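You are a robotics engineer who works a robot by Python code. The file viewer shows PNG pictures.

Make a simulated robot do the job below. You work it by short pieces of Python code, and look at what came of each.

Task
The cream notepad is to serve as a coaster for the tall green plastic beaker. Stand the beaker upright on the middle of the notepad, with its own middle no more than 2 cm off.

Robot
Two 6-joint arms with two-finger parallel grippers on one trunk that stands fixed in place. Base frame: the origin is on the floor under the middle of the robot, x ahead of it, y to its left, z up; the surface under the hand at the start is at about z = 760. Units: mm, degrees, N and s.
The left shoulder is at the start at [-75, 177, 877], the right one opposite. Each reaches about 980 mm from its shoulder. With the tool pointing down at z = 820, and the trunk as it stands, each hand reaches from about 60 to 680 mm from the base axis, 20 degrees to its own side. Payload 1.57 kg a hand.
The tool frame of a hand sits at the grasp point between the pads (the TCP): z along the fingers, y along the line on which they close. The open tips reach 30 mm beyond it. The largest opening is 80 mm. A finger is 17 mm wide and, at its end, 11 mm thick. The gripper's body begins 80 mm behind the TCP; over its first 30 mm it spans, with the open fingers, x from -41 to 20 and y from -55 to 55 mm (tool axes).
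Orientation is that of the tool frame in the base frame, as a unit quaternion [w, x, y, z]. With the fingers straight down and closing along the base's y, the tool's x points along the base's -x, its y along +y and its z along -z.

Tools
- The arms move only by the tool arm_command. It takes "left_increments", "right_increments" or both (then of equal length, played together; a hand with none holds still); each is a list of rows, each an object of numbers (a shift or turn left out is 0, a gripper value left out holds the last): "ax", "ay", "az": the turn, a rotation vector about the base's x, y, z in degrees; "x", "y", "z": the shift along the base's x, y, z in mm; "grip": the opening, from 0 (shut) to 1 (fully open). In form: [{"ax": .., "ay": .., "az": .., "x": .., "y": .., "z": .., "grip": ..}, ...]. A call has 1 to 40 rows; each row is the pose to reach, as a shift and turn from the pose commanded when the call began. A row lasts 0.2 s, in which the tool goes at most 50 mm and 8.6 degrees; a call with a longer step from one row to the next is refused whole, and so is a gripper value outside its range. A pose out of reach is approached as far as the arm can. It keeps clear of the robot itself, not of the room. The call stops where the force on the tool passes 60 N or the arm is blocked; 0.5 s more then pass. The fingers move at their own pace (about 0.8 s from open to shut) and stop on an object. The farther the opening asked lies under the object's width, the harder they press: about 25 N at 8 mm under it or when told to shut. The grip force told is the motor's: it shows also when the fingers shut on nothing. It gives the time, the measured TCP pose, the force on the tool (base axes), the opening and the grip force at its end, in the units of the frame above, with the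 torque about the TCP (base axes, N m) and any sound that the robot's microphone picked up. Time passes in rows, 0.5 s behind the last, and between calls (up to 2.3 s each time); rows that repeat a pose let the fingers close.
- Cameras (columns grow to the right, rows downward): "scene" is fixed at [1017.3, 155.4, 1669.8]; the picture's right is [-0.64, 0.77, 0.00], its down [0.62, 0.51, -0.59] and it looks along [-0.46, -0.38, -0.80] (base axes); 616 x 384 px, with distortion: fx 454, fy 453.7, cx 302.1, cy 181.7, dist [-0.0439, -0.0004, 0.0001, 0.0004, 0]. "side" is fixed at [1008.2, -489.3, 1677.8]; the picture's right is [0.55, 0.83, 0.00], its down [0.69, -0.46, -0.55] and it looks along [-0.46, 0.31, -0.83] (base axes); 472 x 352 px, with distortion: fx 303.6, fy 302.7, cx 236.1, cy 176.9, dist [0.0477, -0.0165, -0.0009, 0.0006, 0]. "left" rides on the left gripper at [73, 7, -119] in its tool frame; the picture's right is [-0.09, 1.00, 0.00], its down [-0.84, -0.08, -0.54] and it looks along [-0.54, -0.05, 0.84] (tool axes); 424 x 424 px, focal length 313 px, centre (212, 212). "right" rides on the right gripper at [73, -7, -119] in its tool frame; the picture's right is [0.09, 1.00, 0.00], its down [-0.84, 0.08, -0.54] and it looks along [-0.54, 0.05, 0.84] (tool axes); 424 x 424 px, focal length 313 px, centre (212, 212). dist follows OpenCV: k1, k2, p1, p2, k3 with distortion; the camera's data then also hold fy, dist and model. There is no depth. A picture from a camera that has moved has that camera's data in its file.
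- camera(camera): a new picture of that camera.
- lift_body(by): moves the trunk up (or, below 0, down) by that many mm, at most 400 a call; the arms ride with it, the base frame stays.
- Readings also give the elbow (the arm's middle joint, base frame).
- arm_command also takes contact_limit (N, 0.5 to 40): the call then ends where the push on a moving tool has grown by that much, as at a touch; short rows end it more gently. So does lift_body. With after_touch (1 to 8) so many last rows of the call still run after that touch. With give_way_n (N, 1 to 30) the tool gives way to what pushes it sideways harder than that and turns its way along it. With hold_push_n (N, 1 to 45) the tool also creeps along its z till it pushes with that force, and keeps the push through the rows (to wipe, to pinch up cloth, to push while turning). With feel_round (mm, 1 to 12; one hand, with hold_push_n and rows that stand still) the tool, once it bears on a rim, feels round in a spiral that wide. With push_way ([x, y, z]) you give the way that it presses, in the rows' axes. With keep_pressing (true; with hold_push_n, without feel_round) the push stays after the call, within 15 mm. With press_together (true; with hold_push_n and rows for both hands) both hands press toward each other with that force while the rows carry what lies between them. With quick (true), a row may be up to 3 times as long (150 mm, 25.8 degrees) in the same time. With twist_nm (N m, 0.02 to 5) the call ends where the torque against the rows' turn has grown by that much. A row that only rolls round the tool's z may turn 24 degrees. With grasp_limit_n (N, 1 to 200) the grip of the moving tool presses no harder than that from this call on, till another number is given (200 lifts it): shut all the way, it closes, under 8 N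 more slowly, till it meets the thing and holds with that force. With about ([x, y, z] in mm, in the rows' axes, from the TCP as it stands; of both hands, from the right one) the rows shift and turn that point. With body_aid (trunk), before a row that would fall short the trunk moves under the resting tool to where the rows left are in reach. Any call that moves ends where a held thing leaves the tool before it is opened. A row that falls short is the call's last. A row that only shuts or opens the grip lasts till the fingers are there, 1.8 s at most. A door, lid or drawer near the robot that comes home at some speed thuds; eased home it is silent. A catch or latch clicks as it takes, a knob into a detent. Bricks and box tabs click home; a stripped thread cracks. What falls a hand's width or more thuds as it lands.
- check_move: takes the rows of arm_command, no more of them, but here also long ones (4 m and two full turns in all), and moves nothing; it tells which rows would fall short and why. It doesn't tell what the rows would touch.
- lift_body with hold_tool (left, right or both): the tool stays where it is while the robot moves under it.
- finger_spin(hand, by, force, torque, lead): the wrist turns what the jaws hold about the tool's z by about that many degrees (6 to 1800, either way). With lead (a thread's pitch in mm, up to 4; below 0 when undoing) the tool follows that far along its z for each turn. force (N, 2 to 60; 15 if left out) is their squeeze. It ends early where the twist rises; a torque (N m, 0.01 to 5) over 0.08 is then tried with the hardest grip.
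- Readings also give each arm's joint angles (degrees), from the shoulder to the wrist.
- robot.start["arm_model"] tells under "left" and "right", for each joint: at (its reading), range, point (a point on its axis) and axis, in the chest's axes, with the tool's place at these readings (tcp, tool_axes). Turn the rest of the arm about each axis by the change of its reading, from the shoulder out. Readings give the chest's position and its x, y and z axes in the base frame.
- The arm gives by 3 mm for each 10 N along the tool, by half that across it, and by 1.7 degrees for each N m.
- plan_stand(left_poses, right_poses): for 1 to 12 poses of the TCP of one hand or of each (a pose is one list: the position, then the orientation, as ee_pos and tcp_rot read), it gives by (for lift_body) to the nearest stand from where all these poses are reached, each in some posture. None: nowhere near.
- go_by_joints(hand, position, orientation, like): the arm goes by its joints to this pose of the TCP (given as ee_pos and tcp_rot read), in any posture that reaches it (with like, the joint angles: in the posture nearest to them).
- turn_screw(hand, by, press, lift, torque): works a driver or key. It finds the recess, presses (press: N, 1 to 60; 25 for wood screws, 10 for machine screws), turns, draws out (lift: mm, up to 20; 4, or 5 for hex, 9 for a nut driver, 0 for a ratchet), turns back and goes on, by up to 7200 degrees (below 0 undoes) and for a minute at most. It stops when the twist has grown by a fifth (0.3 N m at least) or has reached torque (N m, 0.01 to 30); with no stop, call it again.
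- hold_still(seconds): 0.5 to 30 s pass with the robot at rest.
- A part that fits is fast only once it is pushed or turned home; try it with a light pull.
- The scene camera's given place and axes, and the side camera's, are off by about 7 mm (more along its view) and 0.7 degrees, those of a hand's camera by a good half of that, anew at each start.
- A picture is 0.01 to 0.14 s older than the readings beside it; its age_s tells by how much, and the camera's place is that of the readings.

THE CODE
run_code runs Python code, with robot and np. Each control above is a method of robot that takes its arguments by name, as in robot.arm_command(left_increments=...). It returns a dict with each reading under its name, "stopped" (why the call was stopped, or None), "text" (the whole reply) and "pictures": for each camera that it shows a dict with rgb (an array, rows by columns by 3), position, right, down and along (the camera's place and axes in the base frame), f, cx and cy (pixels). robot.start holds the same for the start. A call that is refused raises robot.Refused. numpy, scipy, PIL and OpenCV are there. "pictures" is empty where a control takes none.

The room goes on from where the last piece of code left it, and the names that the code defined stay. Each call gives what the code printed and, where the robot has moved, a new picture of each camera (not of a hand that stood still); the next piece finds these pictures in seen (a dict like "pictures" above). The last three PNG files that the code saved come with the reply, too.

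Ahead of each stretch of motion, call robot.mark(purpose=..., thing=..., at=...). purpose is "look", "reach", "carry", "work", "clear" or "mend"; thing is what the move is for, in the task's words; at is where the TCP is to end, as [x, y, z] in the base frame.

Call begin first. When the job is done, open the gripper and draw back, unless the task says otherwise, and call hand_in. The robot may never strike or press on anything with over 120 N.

Request:
begin()

```text
The code runs in /workdir/runs/start0.
time: 0.0
left_ee_pos: [476.9, 33.9, 1082.4]
left_tcp_rot: [0.0, 0.0, 1.0, -0.001]
left_contact_force: [0.2, 0.0, 0.9]
left_wrist_torque: [-0.02, 0.04, 0.0]
left_width: 79.9
left_grip_force: 0.1
left_joint angles: [-17.2, 25.1, 0.0, 47.4, -3.4, 79.2, 17.5]
left_elbow: [120.6, 135.4, 1153.3]
right_ee_pos: [199.1, -206.3, 1070.7]
right_tcp_rot: [0.0, 0.0, 1.0, 0.0]
right_contact_force: [0.5, -0.8, -0.3]
right_wrist_torque: [0.01, 0.0, 0.01]
right_width: 80.1
right_grip_force: 0.1
right_joint angles: [9.1, -31.6, 0.0, 58.3, 1.8, 78.9, -9.3]
right_elbow: [-192.1, -148.0, 1200.7]
trunk travel left (down, up): [-158.0, 170.0]
chest position: [-104.2, -0.2, 882.9]
chest axes: [[0.9808, 0.0, -0.1953], [0.0, 1.0, 0.0], [0.1953, 0.0, 0.9808]]
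at 0 s; pictures: scene, right, left, side
```

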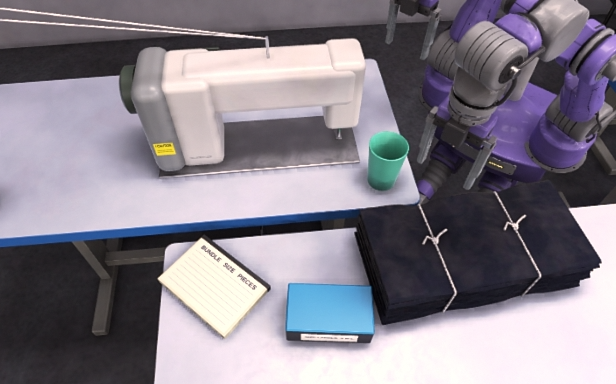

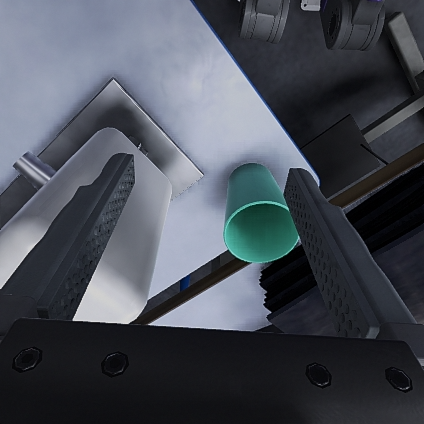

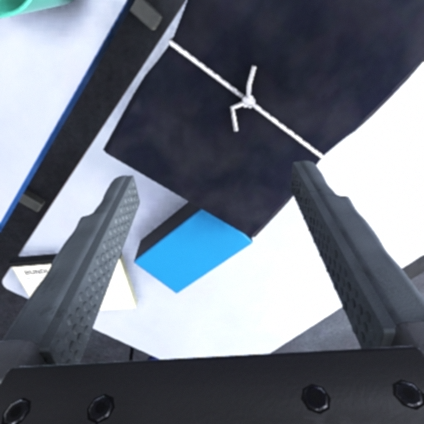

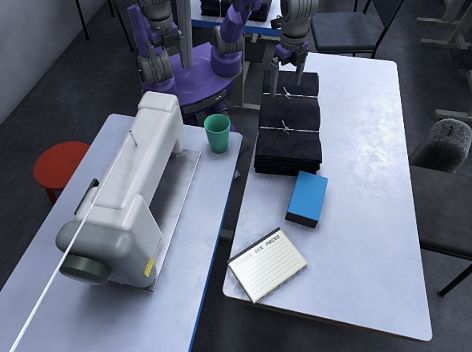

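```python
from PIL import Image
import cv2
P=robot.start['pictures']
for k,v in P.items():
    print(k,{a:(b if a!='rgb' else b.shape) for a,b in v.items()})
print({k:v for k,v in robot.start.items() if k not in('pictures','text')})
def crop(p,x0,y0,x1,y1,s,name):
    im=Image.fromarray(p['rgb']).crop((x0,y0,x1,y1)).resize(((x1-x0)*s,(y1-y0)*s),Image.BICUBIC); im.save(name)
crop(P['scene'],340,110,440,210,9,'a.png')
crop(P['side'],180,95,260,175,11,'b.png')
crop(P['right'],190,140,330,280,7,'c.png')
```

```text
scene {'position': array([1017.3,  155.4, 1669.8]), 'right': array([-0.6394,  0.7688,  0.    ]), 'down': array([ 0.6181,  0.5141, -0.5948]), 'along': array([-0.4573, -0.3803, -0.8039]), 'f': 454.0, 'cx': 302.1, 'cy': 181.7, 'fy': 453.7, 'dist': array([-0.0439, -0.0004,  0.0001,  0.0004,  0.    ]), 'model': 'radial', 'age_s': 0.041, 'rgb': (384, 616, 3)}
right {'position': array([ 125.3, -213.6, 1187.4]), 'right': array([-9.210e-02,  9.957e-01, -7.000e-04]), 'down': array([0.8361, 0.0777, 0.5431]), 'along': array([ 0.5409,  0.0495, -0.8396]), 'f': 312.8, 'cx': 212.0, 'cy': 212.0, 'age_s': 0.031, 'rgb': (424, 424, 3)}
left {'position': array([ 403. ,   42. , 1200.4]), 'right': array([9.140e-02, 9.958e-01, 4.000e-04]), 'down': array([ 0.8367, -0.0771,  0.5422]), 'along': array([ 0.54  , -0.0492, -0.8402]), 'f': 312.8, 'cx': 212.0, 'cy': 212.0, 'age_s': 0.044, 'rgb': (424, 424, 3)}
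side {'position': array([1008.2, -489.3, 1677.8]), 'right': array([0.5528, 0.8333, 0.    ]), 'down': array([ 0.6944, -0.4606, -0.5529]), 'along': array([-0.4608,  0.3056, -0.8332]), 'f': 303.6, 'cx': 236.1, 'cy': 176.9, 'fy': 302.7, 'dist': array([ 0.0477, -0.0165, -0.0009,  0.0006,  0.    ]), 'model': 'radial', 'age_s': 0.035, 'rgb': (352, 472, 3)}
{'stopped': None, 'time': 0.0, 'left_ee_pos': [476.9, 33.9, 1082.4], 'left_tcp_rot': [0.0, 0.0, 1.0, -0.001], 'left_contact_force': [0.2, 0.0, 0.9], 'left_wrist_torque': [-0.02, 0.04, 0.0], 'left_width': 79.9, 'left_grip_force': 0.1, 'left_joint angles': [-17.2, 25.1, 0.0, 47.4, -3.4, 79.2, 17.5], 'left_elbow': [120.6, 135.4, 1153.3], 'right_ee_pos': [199.1, -206.3, 1070.7], 'right_tcp_rot': [0.0, 0.0, 1.0, 0.0], 'right_contact_force': [0.5, -0.8, -0.3], 'right_wrist_torque': [0.01, 0.0, 0.01], 'right_width': 80.1, 'right_grip_force': 0.1, 'right_joint angles': [9.1, -31.6, 0.0, 58.3, 1.8, 78.9, -9.3], 'right_elbow': [-192.1, -148.0, 1200.7], 'trunk travel left (down, up)': [-158.0, 170.0], 'chest position': [-104.2, -0.2, 882.9], 'chest axes': [[0.9808, 0.0, -0.1953], [0.0, 1.0, 0.0], [0.1953, 0.0, 0.9808]], 'arm_model': {'left': {'at': [-17.23, 25.07, 0.0, 47.39, -3.38, 79.25, 17.54], 'range': [[-129.0, 129.0], [-52.0, 84.0], [0.0, 0.0], [28.0, 167.0], [-164.0, 164.0], [-115.0, 115.0], [-172.0, 172.0]], 'point': [[30.0, 176.6, -161.9], [30.0, 176.6, 0.0], [71.7, 163.6, 93.3], [168.9, 133.5, 310.9], [391.6, 64.4, 525.3], [487.1, 34.8, 525.3], [499.8, 34.8, 461.6]], 'axis': [[0.0, 0.0, 1.0], [0.0, 0.0, 0.0], [0.0, 0.0, 0.0], [0.0, 0.0, 0.0], [-0.9552, 0.2961, 0.0], [0.2956, 0.9535, 0.059], [-0.1954, -0.0001, 0.9807]], 'slides': [False, False, False, False, False, False, False], 'tcp': [530.1, 34.9, 309.6], 'tool_axes': [[-0.9807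, 0.0001, -0.1954], [0.0001, 1.0, 0.0001], [0.1954, 0.0001, -0.9807]]}, 'right': {'at': [9.14, -31.6, 0.0, 58.31, 1.81, 78.88, -9.32], 'range': [[-129.0, 129.0], [-52.0, 84.0], [0.0, 0.0], [28.0, 167.0], [-164.0, 164.0], [-115.0, 115.0], [-172.0, 172.0]], 'point': [[30.0, -176.6, -161.9], [30.0, -176.6, 0.0], [-23.3, -168.0, 87.7], [-147.5, -148.0, 292.3], [118.6, -190.8, 458.7], [217.3, -206.7, 458.7], [230.0, -206.7, 395.0]], 'axis': [[0.0, 0.0, -1.0], [0.0, 0.0, 0.0], [0.0, 0.0, 0.0], [0.0, 0.0, 0.0], [0.9873, -0.1589, 0.0], [0.1588, 0.9868, 0.0316], [0.1953, -0.0001, -0.9807]], 'slides': [False, False, False, False, False, False, False], 'tcp': [260.3, -206.7, 243.0], 'tool_axes': [[-0.9807, 0.0, -0.1953], [0.0, 1.0, -0.0001], [0.1953, -0.0001, -0.9807]]}}}
at 0 s; pictures: a.png, b.png, c.png
```

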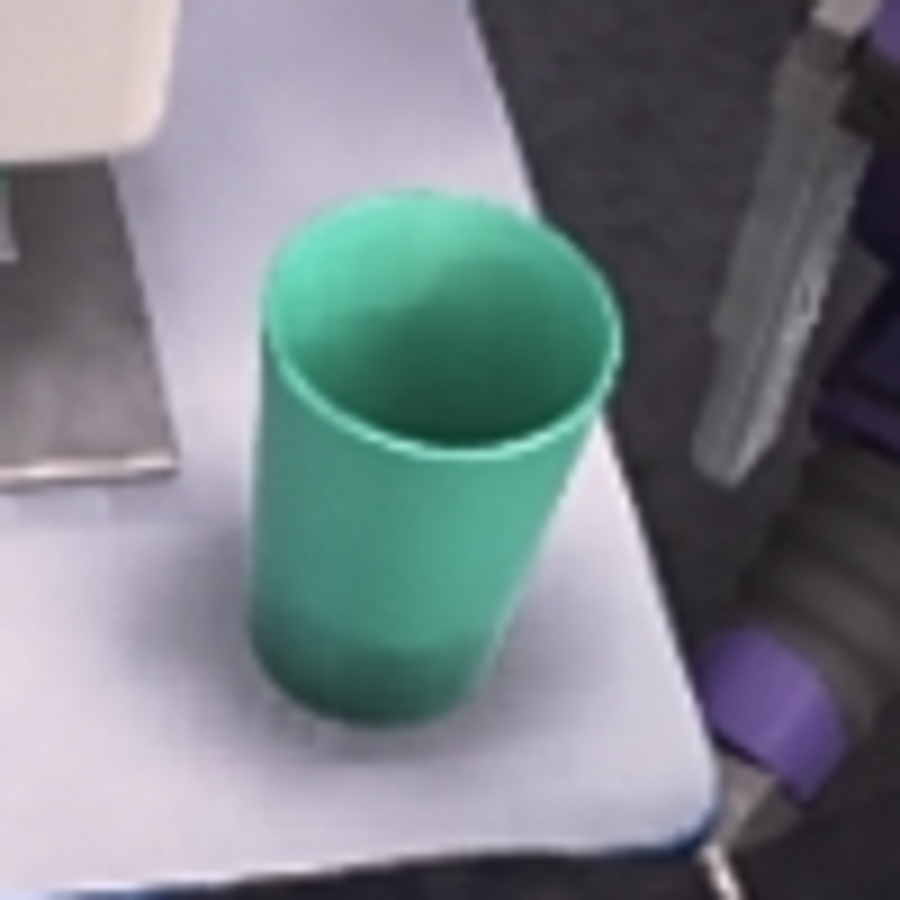

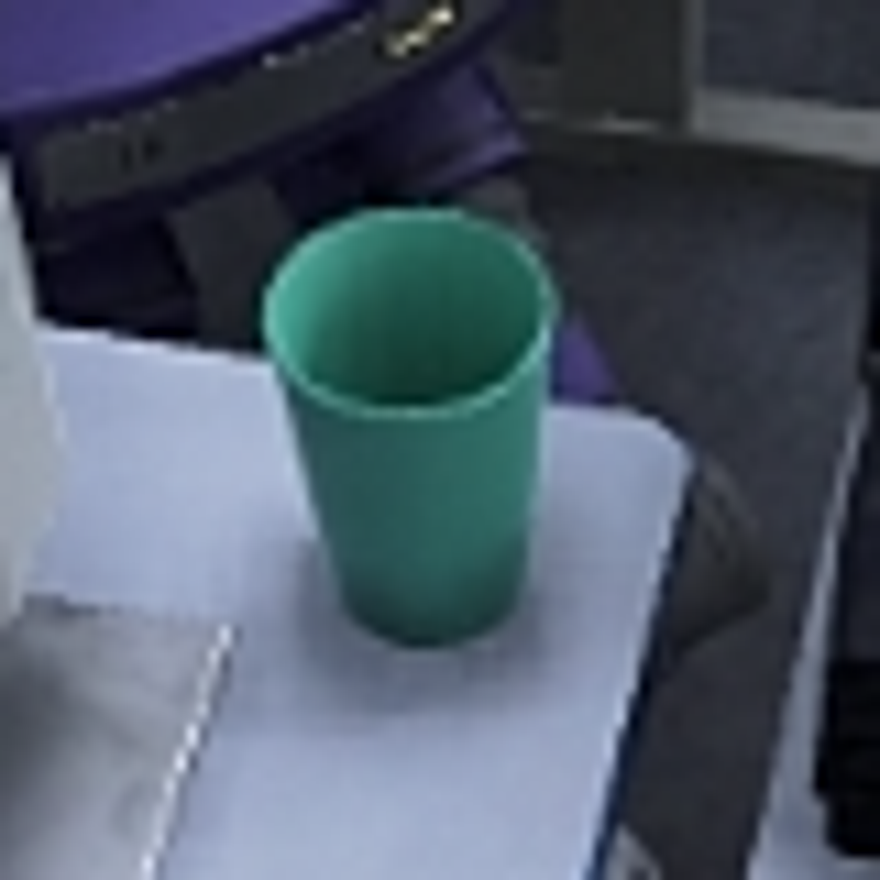

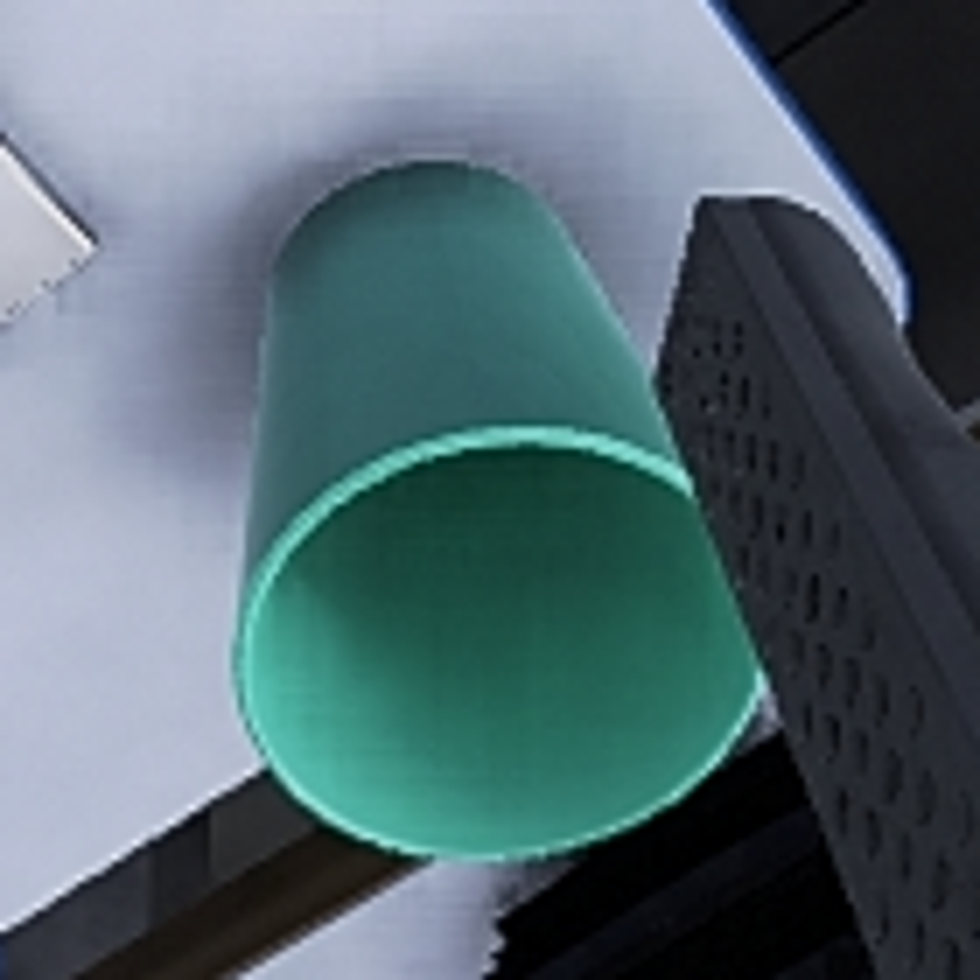

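```python
crop(P['scene'],145,220,290,350,7,'a.png')
crop(P['side'],210,210,320,320,9,'b.png')
crop(P['left'],0,220,160,350,6,'c.png')
```

```text
at 0 s; pictures: a.png, b.png, c.png
```

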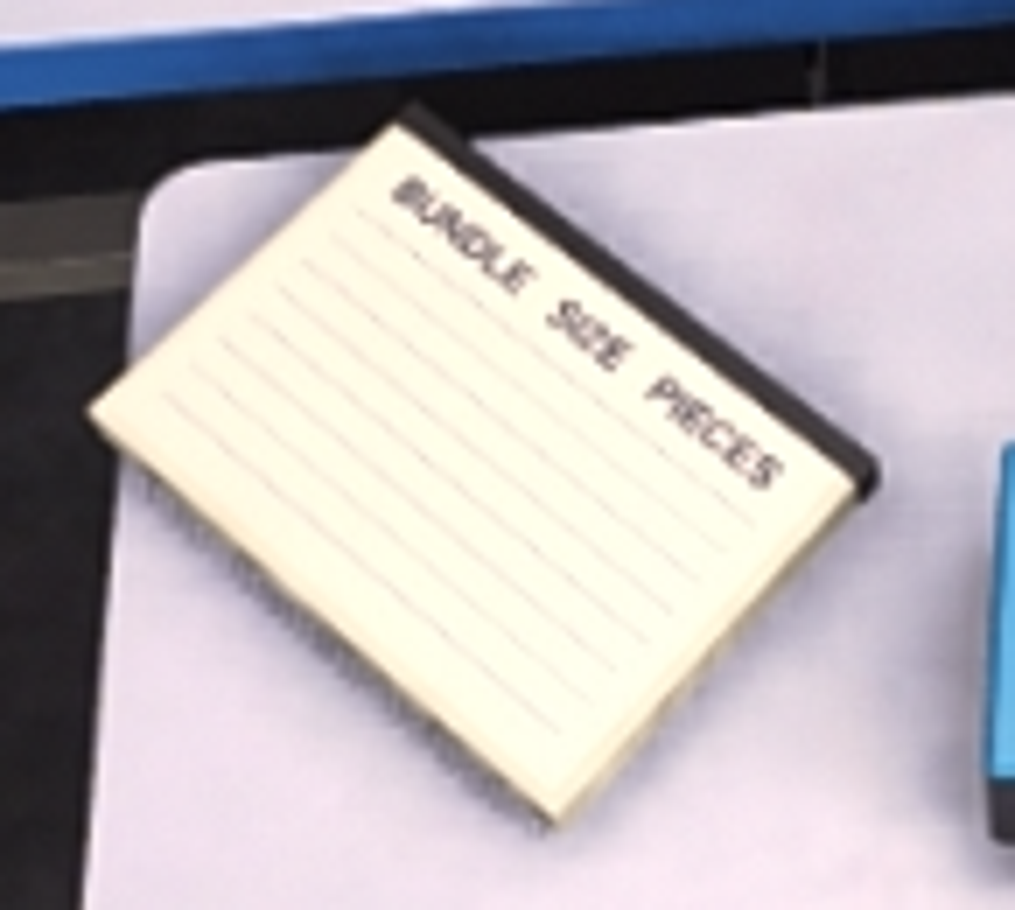

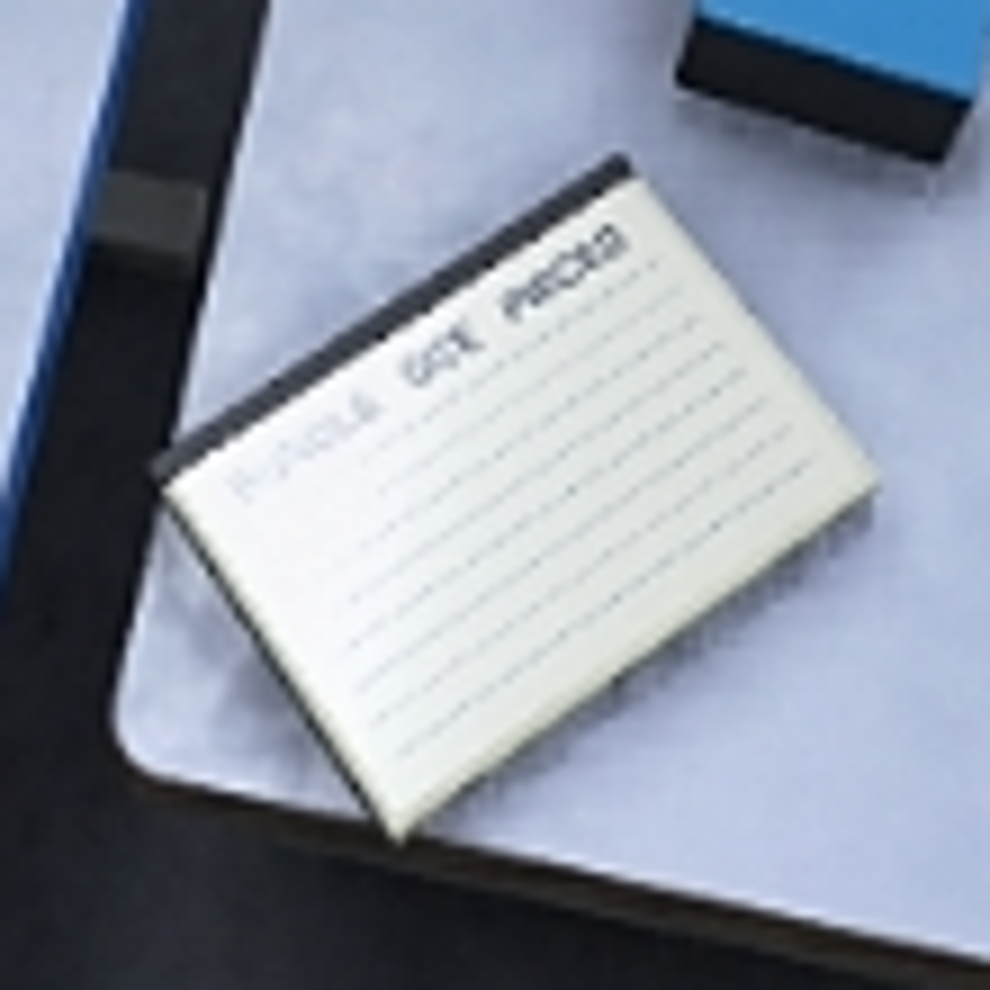

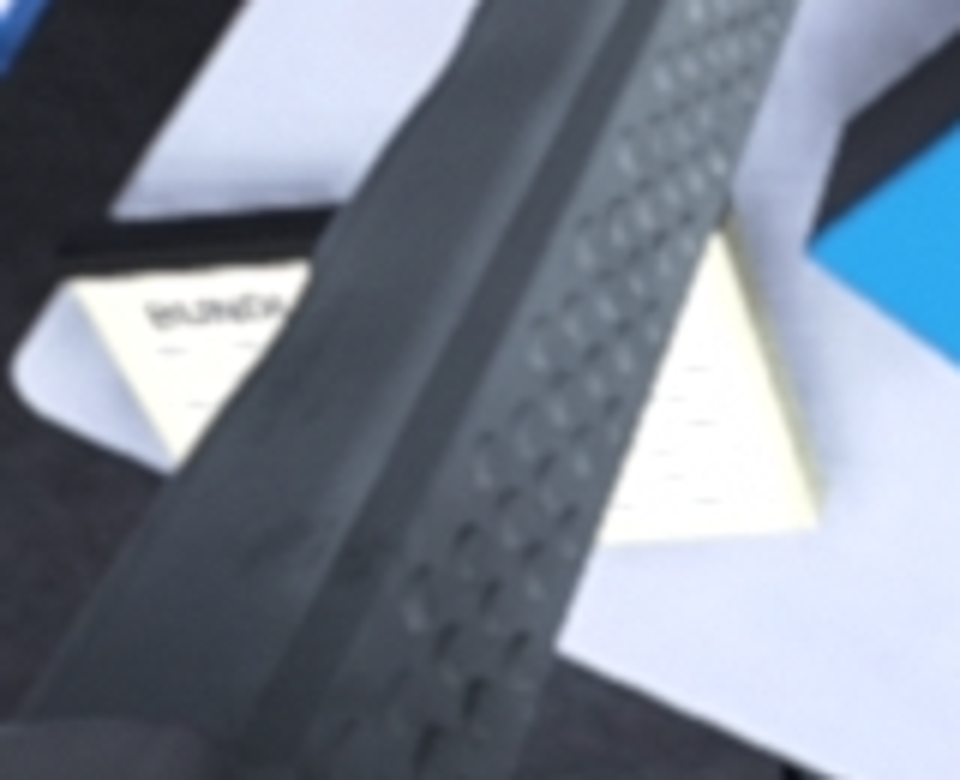

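```python
from scipy.optimize import least_squares
from scipy.spatial.transform import Rotation as R
def ray(p,u,v):
    K=np.array([[p['f'],0,p['cx']],[0,p.get('fy',p['f']),p['cy']],[0,0,1]])
    x,y=cv2.undistortPoints(np.array([[[u,v]]],float),K,np.array(p.get('dist',np.zeros(5)),float))[0,0]
    d=x*np.array(p['right'])+y*np.array(p['down'])+np.array(p['along'])
    return np.array(p['position'],float),d/np.linalg.norm(d)
def proj(p,X):
    X=np.atleast_2d(np.array(X,float))-p['position']
    Xc=np.stack([X@p['right'],X@p['down'],X@p['along']],1)
    K=np.array([[p['f'],0,p['cx']],[0,p.get('fy',p['f']),p['cy']],[0,0,1]])
    return cv2.projectPoints(Xc,np.zeros(3),np.zeros(3),K,np.array(p.get('dist',np.zeros(5)),float))[0][:,0]
def tri(rs):
    A=sum(np.eye(3)-np.outer(d,d) for o,d in rs); b=sum((np.eye(3)-np.outer(d,d))@o for o,d in rs)
    X=np.linalg.solve(A,b)
    return X.round(1),[round(float(np.linalg.norm(np.cross(X-o,d))),1) for o,d in rs]
def onz(p,u,v,z):
    o,d=ray(p,u,v); return o+d*(z-o[2])/d[2]
sc=lambda x,y:(145+x/7,220+y/7)
sd=lambda x,y:(210+x/9,210+y/9)
lf=lambda x,y:(x/6,220+y/6)
pairs={'A':((415,98),(148,468),None),'B':((882,464),(620,148),None),'C':((557,820),(880,474),(815,526)),'D':((86,410),(398,836),None),'Ac':((396,121),(165,488),(70,279))}
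for k,(a,b,c) in pairs.items():
    rs=[ray(P['scene'],*sc(*a)),ray(P['side'],*sd(*b))]
    print(k,tri(rs), tri(rs+[ray(P['left'],*lf(*c))]) if c else '')
    print('   ',onz(P['scene'],*sc(*a),772).round(),onz(P['side'],*sd(*b),772).round(),onz(P['left'],*lf(*c),772).round() if c else '')
rim={'scene':[(340+x/9,110+y/9) for x,y in [(265,310),(300,230),(350,200),(410,188),(480,197),(540,222),(595,275),(621,340),(600,400),(540,447),(470,461),(400,452),(330,415),(285,365)]],
'side':[(180+x/11,95+y/11) for x,y in [(264,315),(290,255),(340,222),(420,206),(490,222),(535,255),(556,305),(535,360),(480,405),(410,419),(340,408),(285,370)]],
'right':[(190+x/7,140+y/7) for x,y in [(233,665),(255,585),(320,500),(420,443),(530,426),(620,440),(690,478),(765,695),(700,785),(600,845),(480,862),(370,845),(280,780),(245,725)]]}
def rimres(q,cams=rim):
    out=[]
    for k in cams:
        for u,v in rim[k]:
            X=onz(P[k],u,v,q[2]); out.append(np.hypot(X[0]-q[0],X[1]-q[1])-q[3])
    return out
for cams in (['scene','side','right'],['scene','side'],['scene','right'],['side','right']):
    s=least_squares(rimres,[350,-150,880,38],args=(cams,)); print(cams,s.x.round(1),np.std(s.fun))
for k in rim:
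  for z in (870,880,890,900):
    s=least_squares(lambda q:rimres([q[0],q[1],z,q[2]],[k]),[350,-150,38]); print(k,z,s.x.round(1),np.std(s.fun).round(2))
```

```text
A (array([ 753.2, -350.9,  764.5]), [6.9, 6.9]) 
    [ 762. -346.  772.] [ 748. -352.  772.] 
B (array([ 749.9, -147. ,  766.3]), [7.5, 7.5]) 
    [ 759. -144.  772.] [ 744. -148.  772.] 
C (array([ 889.8, -146.2,  763.1]), [6.8, 6.8]) (array([ 890.8, -150. ,  773.5]), [10.1, 6.3, 6.9])
    [ 898. -143.  772.] [ 884. -149.  772.] [ 894. -158.  772.]
D (array([ 894.1, -347.8,  763.6]), [7.3, 7.3]) 
    [ 903. -343.  772.] [ 888. -349.  772.] 
Ac (array([ 762.4, -349.7,  763.9]), [7.4, 7.4]) (array([ 763. , -351.7,  771.9]), [10.5, 5.9, 6.9])
    [ 772. -344.  772.] [ 757. -351.  772.] [ 763. -360.  772.]
['scene', 'side', 'right'] [ 350.1 -128.8  880.7   47.1] 6.7275312061639925
['scene', 'side'] [ 354.9 -127.5  885.8   46.4] 8.009122822132246
['scene', 'right'] [ 354.9 -131.2  874.2   47. ] 1.5978964003901972
['side', 'right'] [ 344.3 -131.3  888.2   46.6] 1.5804199214906376
scene 870 [ 352.  -133.8   46.1] 0.67
scene 880 [ 360.3 -130.2   45.5] 0.66
scene 890 [ 368.6 -126.6   44.9] 0.65
scene 900 [ 377.  -123.    44.3] 0.64
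side 870 [ 329.3 -120.7   47.6] 0.31
side 880 [ 337.7 -125.3   47. ] 0.31
side 890 [ 346.1 -129.8   46.4] 0.3
side 900 [ 354.5 -134.4   45.8] 0.3
right 870 [ 357.5 -128.6   49. ] 0.37
right 880 [ 350.2 -131.3   47.5] 0.36
right 890 [ 342.8 -134.    45.9] 0.35
right 900 [ 335.5 -136.6   44.4] 0.34
at 0 s; pictures: none, as the robot has not moved
```

```python
R0=R.from_quat([0,1,0,0])
def q_of(r):
    x,y,z,w=r.as_quat(); return [float(w),float(x),float(y),float(z)]
def r_of(q): return R.from_quat([q[1],q[2],q[3],q[0]])
def ori(yaw,pitch,roll=0):
    return R.from_euler('z',yaw,degrees=True)*R.from_euler('x',roll,degrees=True)*R.from_euler('y',-pitch,degrees=True)*R0
for pitch in (0,15,30,45,60,75):
    for name,off in (('left',(0,44)),('right',(0,-44)),('near',(-44,0))):
        if name=='near' and pitch>0: continue
        o=q_of(ori(0 if name!='near' else 90,pitch))
        a=[350+off[0],-131+off[1],875]+o; b=[822+off[0],-248+off[1],890]+o
        try:
            r=robot.plan_stand(right_poses=[b]); r2=robot.plan_stand(right_poses=[a,b]); print(pitch,name,r['text'],'|',r2['text'])
        except Exception as e: print(pitch,name,e)
Image.fromarray(P['scene']['rgb']).resize((1848,1152),Image.BICUBIC).save('a.png')
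Image.fromarray(P['side']['rgb']).resize((1416,1056),Image.BICUBIC).save('b.png')
Image.fromarray(np.hstack([P['right']['rgb'],P['left']['rgb']])).resize((1696,848),Image.BICUBIC).save('c.png')
```

```text
0 left by: None | by: None
0 right by: None | by: None
0 near by: None | by: None
15 left by: None | by: None
15 right by: None | by: None
30 left by: None | by: None
30 right by: None | by: None
45 left by: None | by: None
45 right by: None | by: None
60 left by: 100.0 | by: 100.0
60 right by: 100.0 | by: None
75 left by: 100.0 | by: 0.0
75 right by: 100.0 | by: -100.0
at 0 s; pictures: scene, side, a.png, b.png, c.png
```

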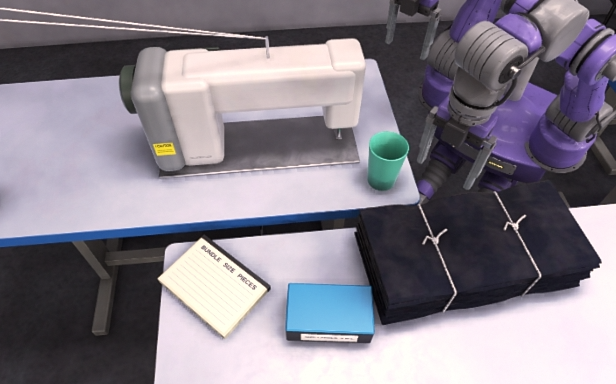

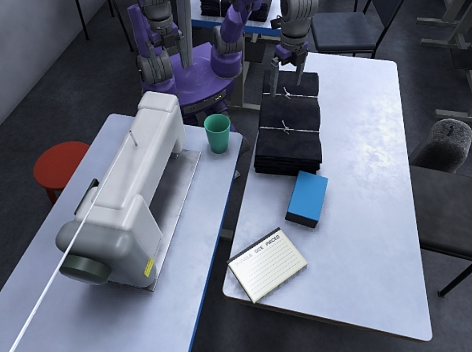

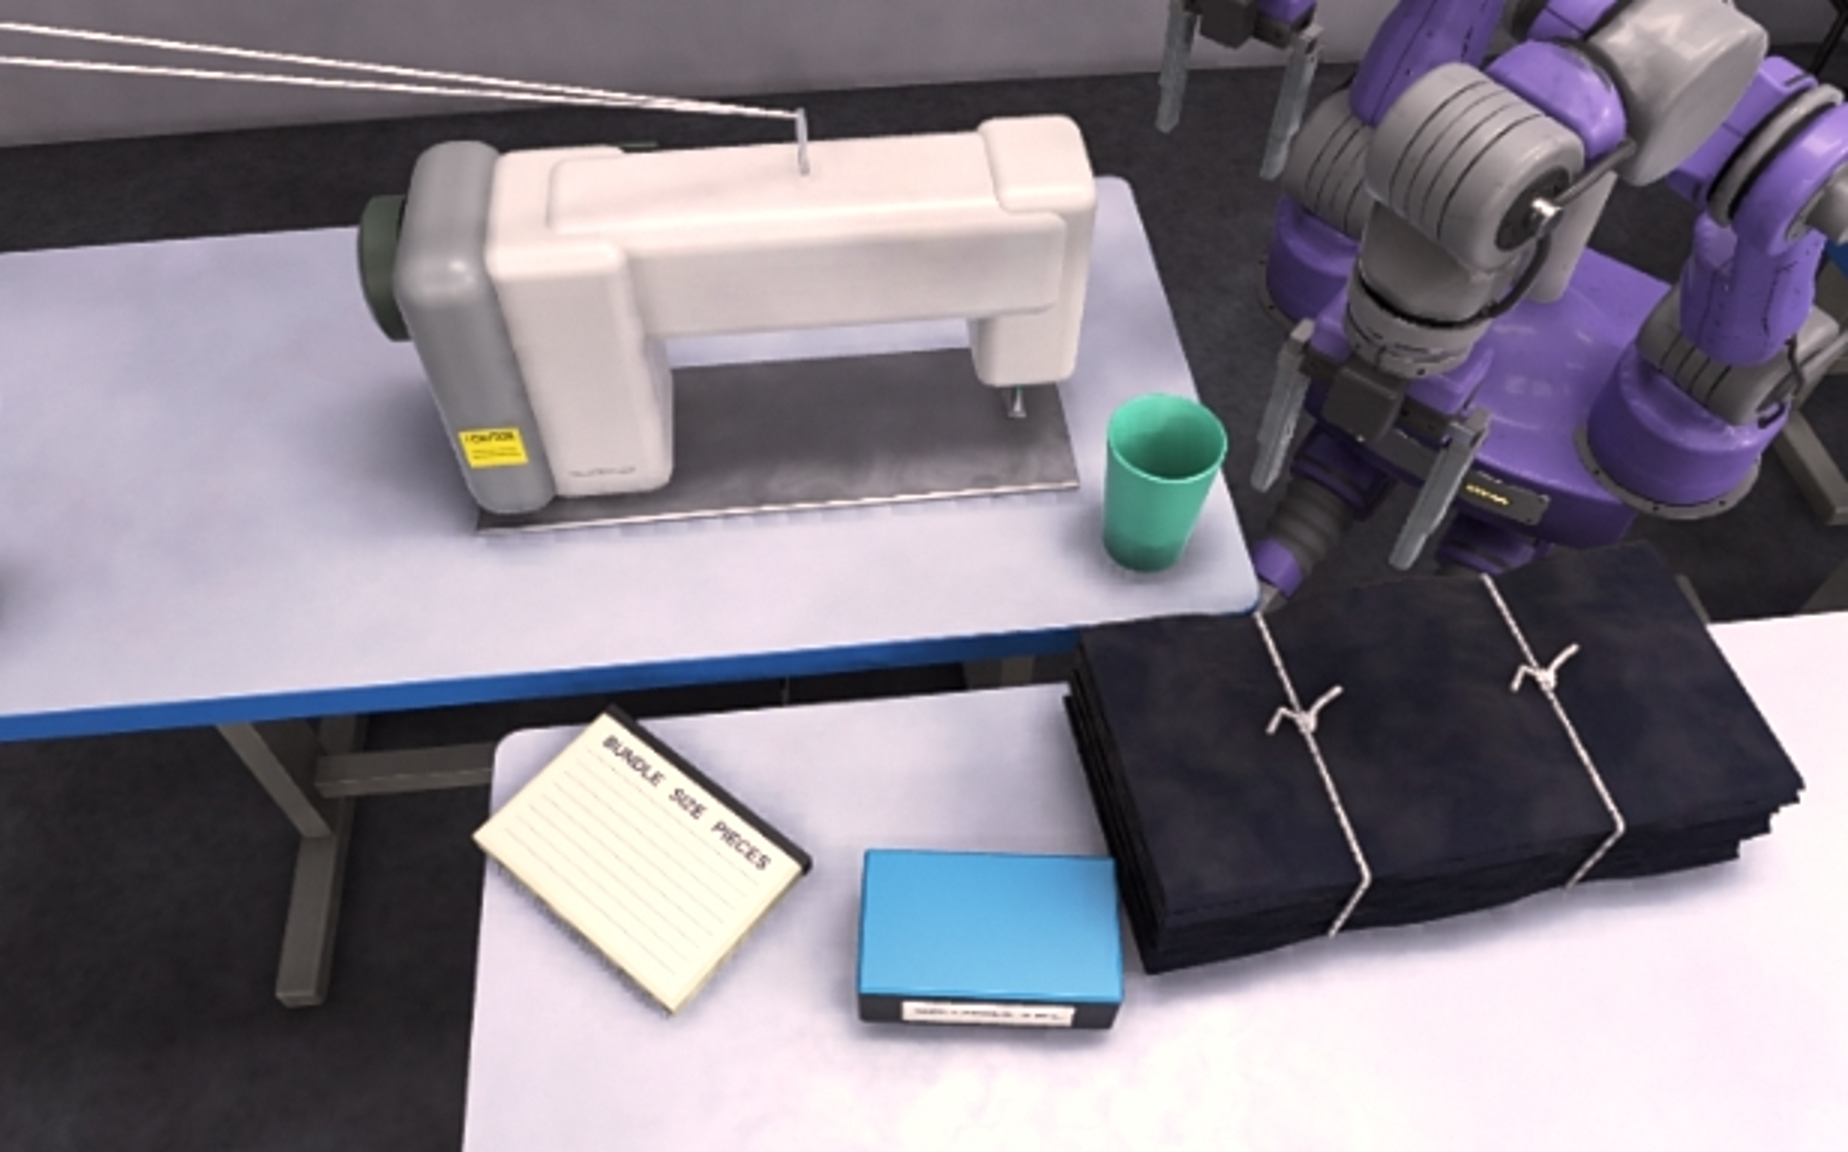

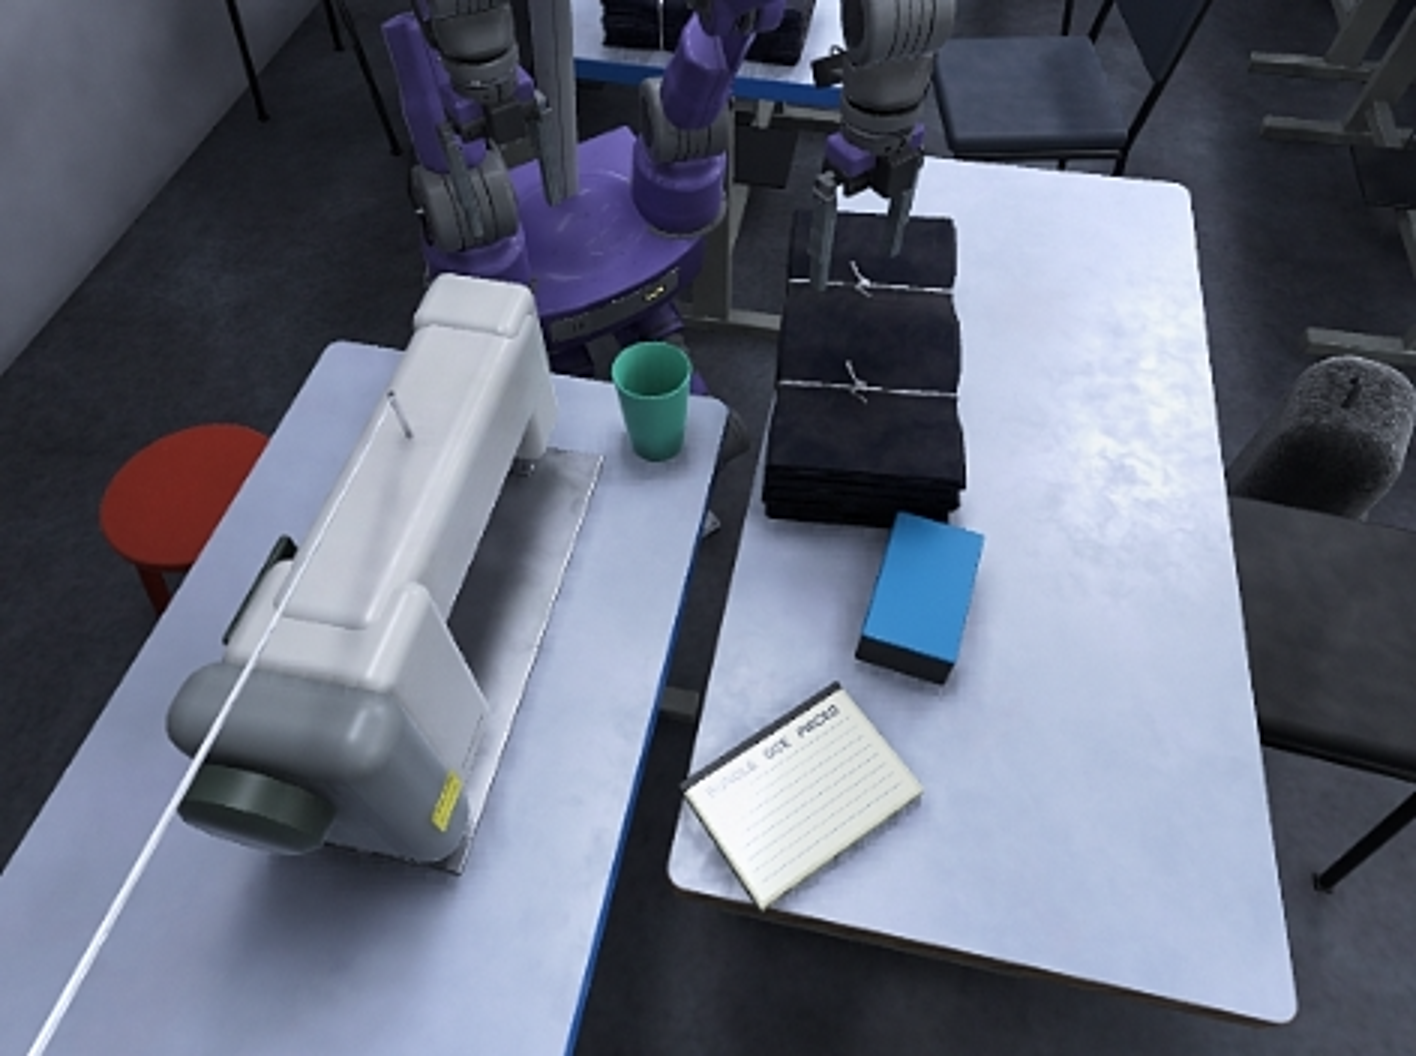

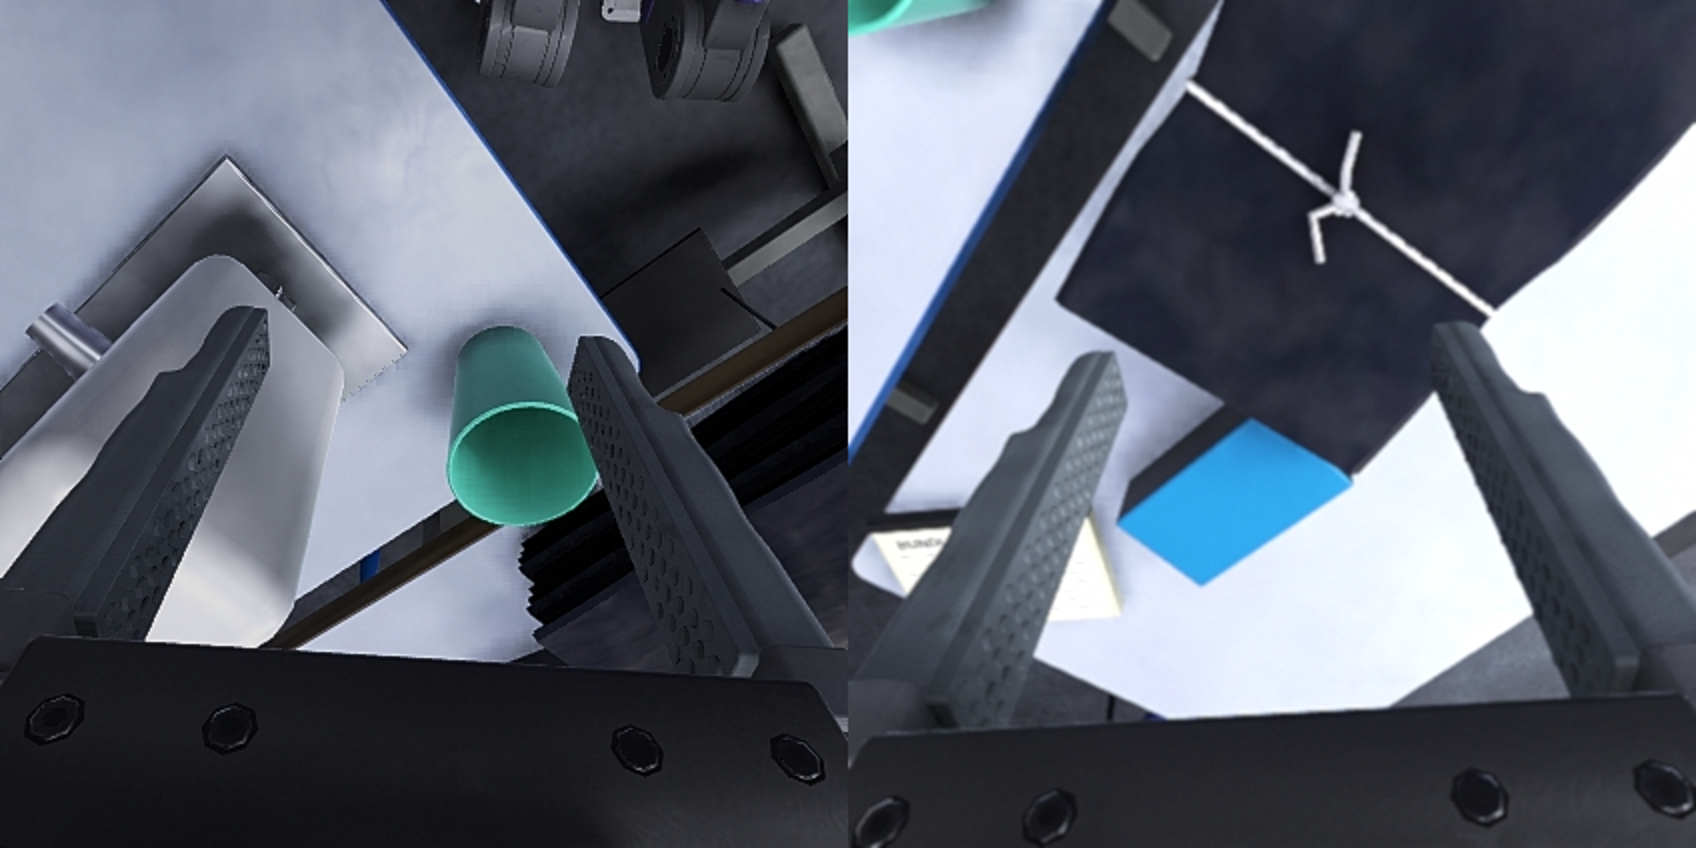

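```python
S3=lambda x,y:(x/3,y/3); Rr=lambda x,y:(x/2,y/2); Ll=lambda x,y:((x-848)/2,y/2)
obs={
'A':{'scene':sc(415,98),'side':sd(148,468)},
'B':{'scene':sc(882,464),'side':sd(620,148)},
'C':{'scene':sc(557,820),'side':sd(880,474),'left':lf(815,526)},
'D':{'scene':sc(86,410),'side':sd(398,836)},
'Ac':{'scene':sc(396,121),'side':sd(165,488),'left':lf(70,279)},
'knot1':{'scene':S3(1305,721),'side':S3(860,385),'left':Ll(1345,202)},
'knot2':{'scene':S3(1546,679),'side':S3(864,283)},
'box1':{'scene':S3(866,850),'side':S3(861,636),'left':Ll(1117,523)},
'box2':{'scene':S3(860,992),'side':S3(953,664),'left':Ll(1202,586)},
'box3':{'scene':S3(1123,1002),'side':S3(984,535),'left':Ll(1353,481)},
'box4':{'scene':S3(1113,858),'side':S3(898,512),'left':Ll(1252,418)},
'plate':{'scene':S3(1078,484),'side':S3(603,456),'right':Rr(408,350)},
'plate2':{'scene':S3(476,530),'side':S3(460,871)},
'pin':{'scene':S3(801,112),'side':S3(391,394)},
}
cams=['scene','side','left','right']; names=list(obs)
def adj(p,d):
    q=dict(p); r=R.from_rotvec(np.radians(d[3:]))
    q['position']=np.array(p['position'])+d[:3]
    for a in('right','down','along'): q[a]=r.apply(p[a])
    return q
base={'scene':[(340+x/9,110+y/9) for x,y in [(255,655),(285,695),(330,718),(380,726),(430,720),(470,695)]],
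'side':[(180+x/11,95+y/11) for x,y in [(347,610),(380,637),(425,648),(475,638),(515,610)]],
'right':[(190+x/7,140+y/7) for x,y in [(285,245),(320,200),(380,167),(440,159),(495,170),(535,197)]]}
def res(x):
    C={k:adj(P[k],x[6*i:6*i+6]) for i,k in enumerate(cams)}
    out=[]
    for i,k in enumerate(cams):
        s=1 if i<2 else .55
        out+=list(x[6*i:6*i+3]/(5*s))+list(x[6*i+3:6*i+6]/(.45*s))
    b=x[24:30]
    for j,n in enumerate(names):
        X=x[30+3*j:33+3*j]
        for k,uv in obs[n].items(): out+=list((proj(C[k],X)[0]-uv)/.6)
    for k in rim:
        for u,v in rim[k]:
            X=onz(C[k],u,v,b[2]); out.append((np.hypot(*(X[:2]-b[:2]))-b[3])/(1.5 if k!='right' else .7))
        for u,v in base[k]:
            X=onz(C[k],u,v,b[4]); out.append((np.hypot(*(X[:2]-b[:2]))-b[5])/(1.5 if k!='right' else .8))
    return np.array(out)
x0=np.concatenate([np.zeros(24),[350,-131,880,46,750,34]]+[tri([ray(P[k],*uv) for k,uv in obs[n].items()])[0] for n in names])
s=least_squares(res,x0); x=s.x
sig=np.sqrt(np.diag(np.linalg.inv(s.jac.T@s.jac)))
print(np.std(s.fun)); print(x[:24].reshape(4,6).round(2)); print('beaker',x[24:30].round(1),sig[24:30].round(1))
for j,n in enumerate(names): print(n,x[30+3*j:33+3*j].round(1),sig[30+3*j:33+3*j].round(1))
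D={k:x[6*i:6*i+6] for i,k in enumerate(cams)}
C={k:adj(P[k],D[k]) for k in cams}
for n,a,b in [('head top front-near',(1088,190),(530,290)),('head top back',(1070,120),(440,277)),('head top front-far',(1000,200),(515,330)),('pillar top',(615,255),(418,588)),('tablecorner',(1255,600),(727,403)),('tablecorner2',(1125,180),(330,343)),('bundle c1',(1080,632),(768,465)),('bundle c2',(1165,910),(965,485)),('pillar base',(668,480),(495,730)),('grey top',(440,290),(375,745))]:
    print(n,tri([ray(C['scene'],*S3(*a)),ray(C['side'],*S3(*b))]))
p0=np.array(robot.start['right_ee_pos']); r0=r_of(robot.start['right_tcp_rot'])
def row(p,r,pf,rf,g=None):
    v=(r*rf.inv()).as_rotvec(degrees=True); d=np.array(p)-pf
    o=dict(x=float(d[0]),y=float(d[1]),z=float(d[2]),ax=float(v[0]),ay=float(v[1]),az=float(v[2]))
    if g is not None:o['grip']=float(g)
    return o
for pitch in (40,45,48,50,52,55,58,60,65,70):
    print(pitch,robot.check_move(right_increments=[row([818,-205,895],ori(-3,pitch),p0,r0)])['text'])
```

```text
0.7828740269198822
[[-0.09 -4.43  5.61 -0.24  0.56 -0.51]
 [ 0.03  0.74 -1.65 -0.06 -0.06  0.31]
 [-1.7   1.53 -1.78  0.05  0.11  0.09]
 [ 1.72 -0.41  0.58  0.01 -0.01 -0.01]]
beaker [ 346.1 -133.9  888.6   46.2  756.5   33.9] [2.3 2.2 3.4 0.3 4.3 1. ]
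A [ 748.7 -354.3  776.8] [3.2 3.  4.9]
B [ 745.6 -152.2  775.4] [3.1 2.6 4.9]
C [ 885.1 -152.2  775.1] [3.2 2.7 3.9]
D [ 889.1 -351.   778.3] [3.3 3.1 4.8]
Ac [ 757.4 -353.4  774.1] [2.9 2.9 3.9]
knot1 [483.2  73.8 862.7] [2.3 2.2 4.2]
knot2 [345.8 187.2 862.6] [4.2 2.9 5.6]
box1 [ 730.8 -113.6  814.5] [2.8 2.4 3.5]
box2 [807.7 -54.8 815.7] [3.  2.5 3.6]
box3 [705.9  79.1 813.9] [2.8 2.4 3.7]
box4 [633.7  12.5 825.1] [2.6 2.3 3.7]
plate [ 335.5 -207.5  764.4] [2.5 2.4 4.4]
plate2 [ 703.  -570.4  770. ] [3.4 3.6 5.4]
pin [ 425.4 -426.  1095.3] [3.2 2.8 3.5]
head top front-near (array([ 316.8, -250. , 1046. ]), [2.0, 2.0])
head top back (array([ 243.1, -315.5, 1037.5]), [0.3, 0.3])
head top front-far (array([ 367.8, -290.2, 1050.9]), [0.7, 0.7])
pillar top (array([ 566.9, -482.5, 1027.4]), [0.5, 0.5])
tablecorner (array([347.1, -26.4, 765.5]), [0.9, 0.9])
tablecorner2 (array([ -62.5, -421.9,  745.5]), [0.5, 0.5])
bundle c1 (array([522.2, -89.9, 864.6]), [0.5, 0.5])
bundle c2 (array([664.3,  71. , 870.8]), [1.6, 1.6])
pillar base (array([ 577.3, -480.9,  769.4]), [14.3, 14.3])
grey top (array([ 665.5, -563.2, 1015.5]), [1.4, 1.4])
40 right hand would fall short: row 1 (row 1: the arm is stretched; short by 42.0 mm and 3.0 degrees; the last pose is in reach with the trunk moved by 100.0 mm; with body_aid the robot looks for a place from which the rows are in reach)
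45 right hand would fall short: row 1 (row 1: the arm is stretched; short by 14.0 mm and 1.0 degrees; the last pose is in reach with the trunk moved by 150.0 mm; with body_aid the robot looks for a place from which the rows are in reach)
48 every row is in reach
50 every row is in reach
52 every row is in reach
55 every row is in reach
58 every row is in reach
60 every row is in reach
65 every row is in reach
70 every row is in reach
at 0 s; pictures: scene, side
```

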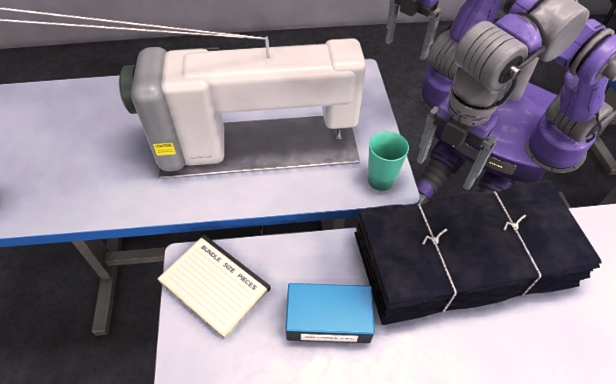

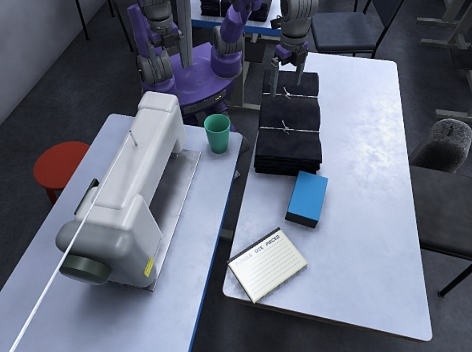

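```python
from PIL import ImageDraw
ch=np.array(robot.start['chest position']); CA=np.array(robot.start['chest axes'])
sk={h:np.array(robot.start['arm_model'][h]['point']+[robot.start['arm_model'][h]['tcp']])@CA+ch for h in('left','right')}
print(sk['left'].round(),sk['right'].round())
def over(p,box,s,lines,name,gain=1):
    x0,y0,x1,y1=box
    im=Image.fromarray((255*(p['rgb']/255.)**(1/gain)).astype('uint8')).crop(box).resize(((x1-x0)*s,(y1-y0)*s),Image.BICUBIC); d=ImageDraw.Draw(im)
    for L in lines:
        uv=(proj(p,L)-[x0,y0])*s
        d.line([tuple(a) for a in uv],fill='red',width=1)
        if len(L)<12:
            for a in uv: d.ellipse([a[0]-3,a[1]-3,a[0]+3,a[1]+3],outline='yellow')
    im.save(name)
hd=np.array([[243,-315,1045],[317,-245,1045],[368,-293,1045]])
hv=np.array([[317,-245,1045],[317,-245,860]])
over(C['scene'],(310,0,616,220),5,[sk['left'],sk['right'],hd,hv],'a.png',1.3)
over(C['side'],(110,0,330,160),7,[sk['left'],sk['right'],hd,hv],'b.png',1.5)
over(C['right'],(0,0,424,424),3,[hd,hv],'c.png',1.2)
```

```text
[[-106.  176.  718.]
 [ -75.  176.  877.]
 [ -16.  163.  960.]
 [ 122.  133. 1155.]
 [ 382.   64. 1322.]
 [ 476.   35. 1303.]
 [ 476.   35. 1238.]
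 [ 476.   35. 1083.]] [[-106. -177.  718.]
 [ -75. -177.  877.]
 [-110. -168.  973.]
 [-192. -148. 1198.]
 [ 102. -191. 1310.]
 [ 199. -207. 1290.]
 [ 199. -207. 1225.]
 [ 199. -207. 1070.]]
at 0 s; pictures: a.png, b.png, c.png
```

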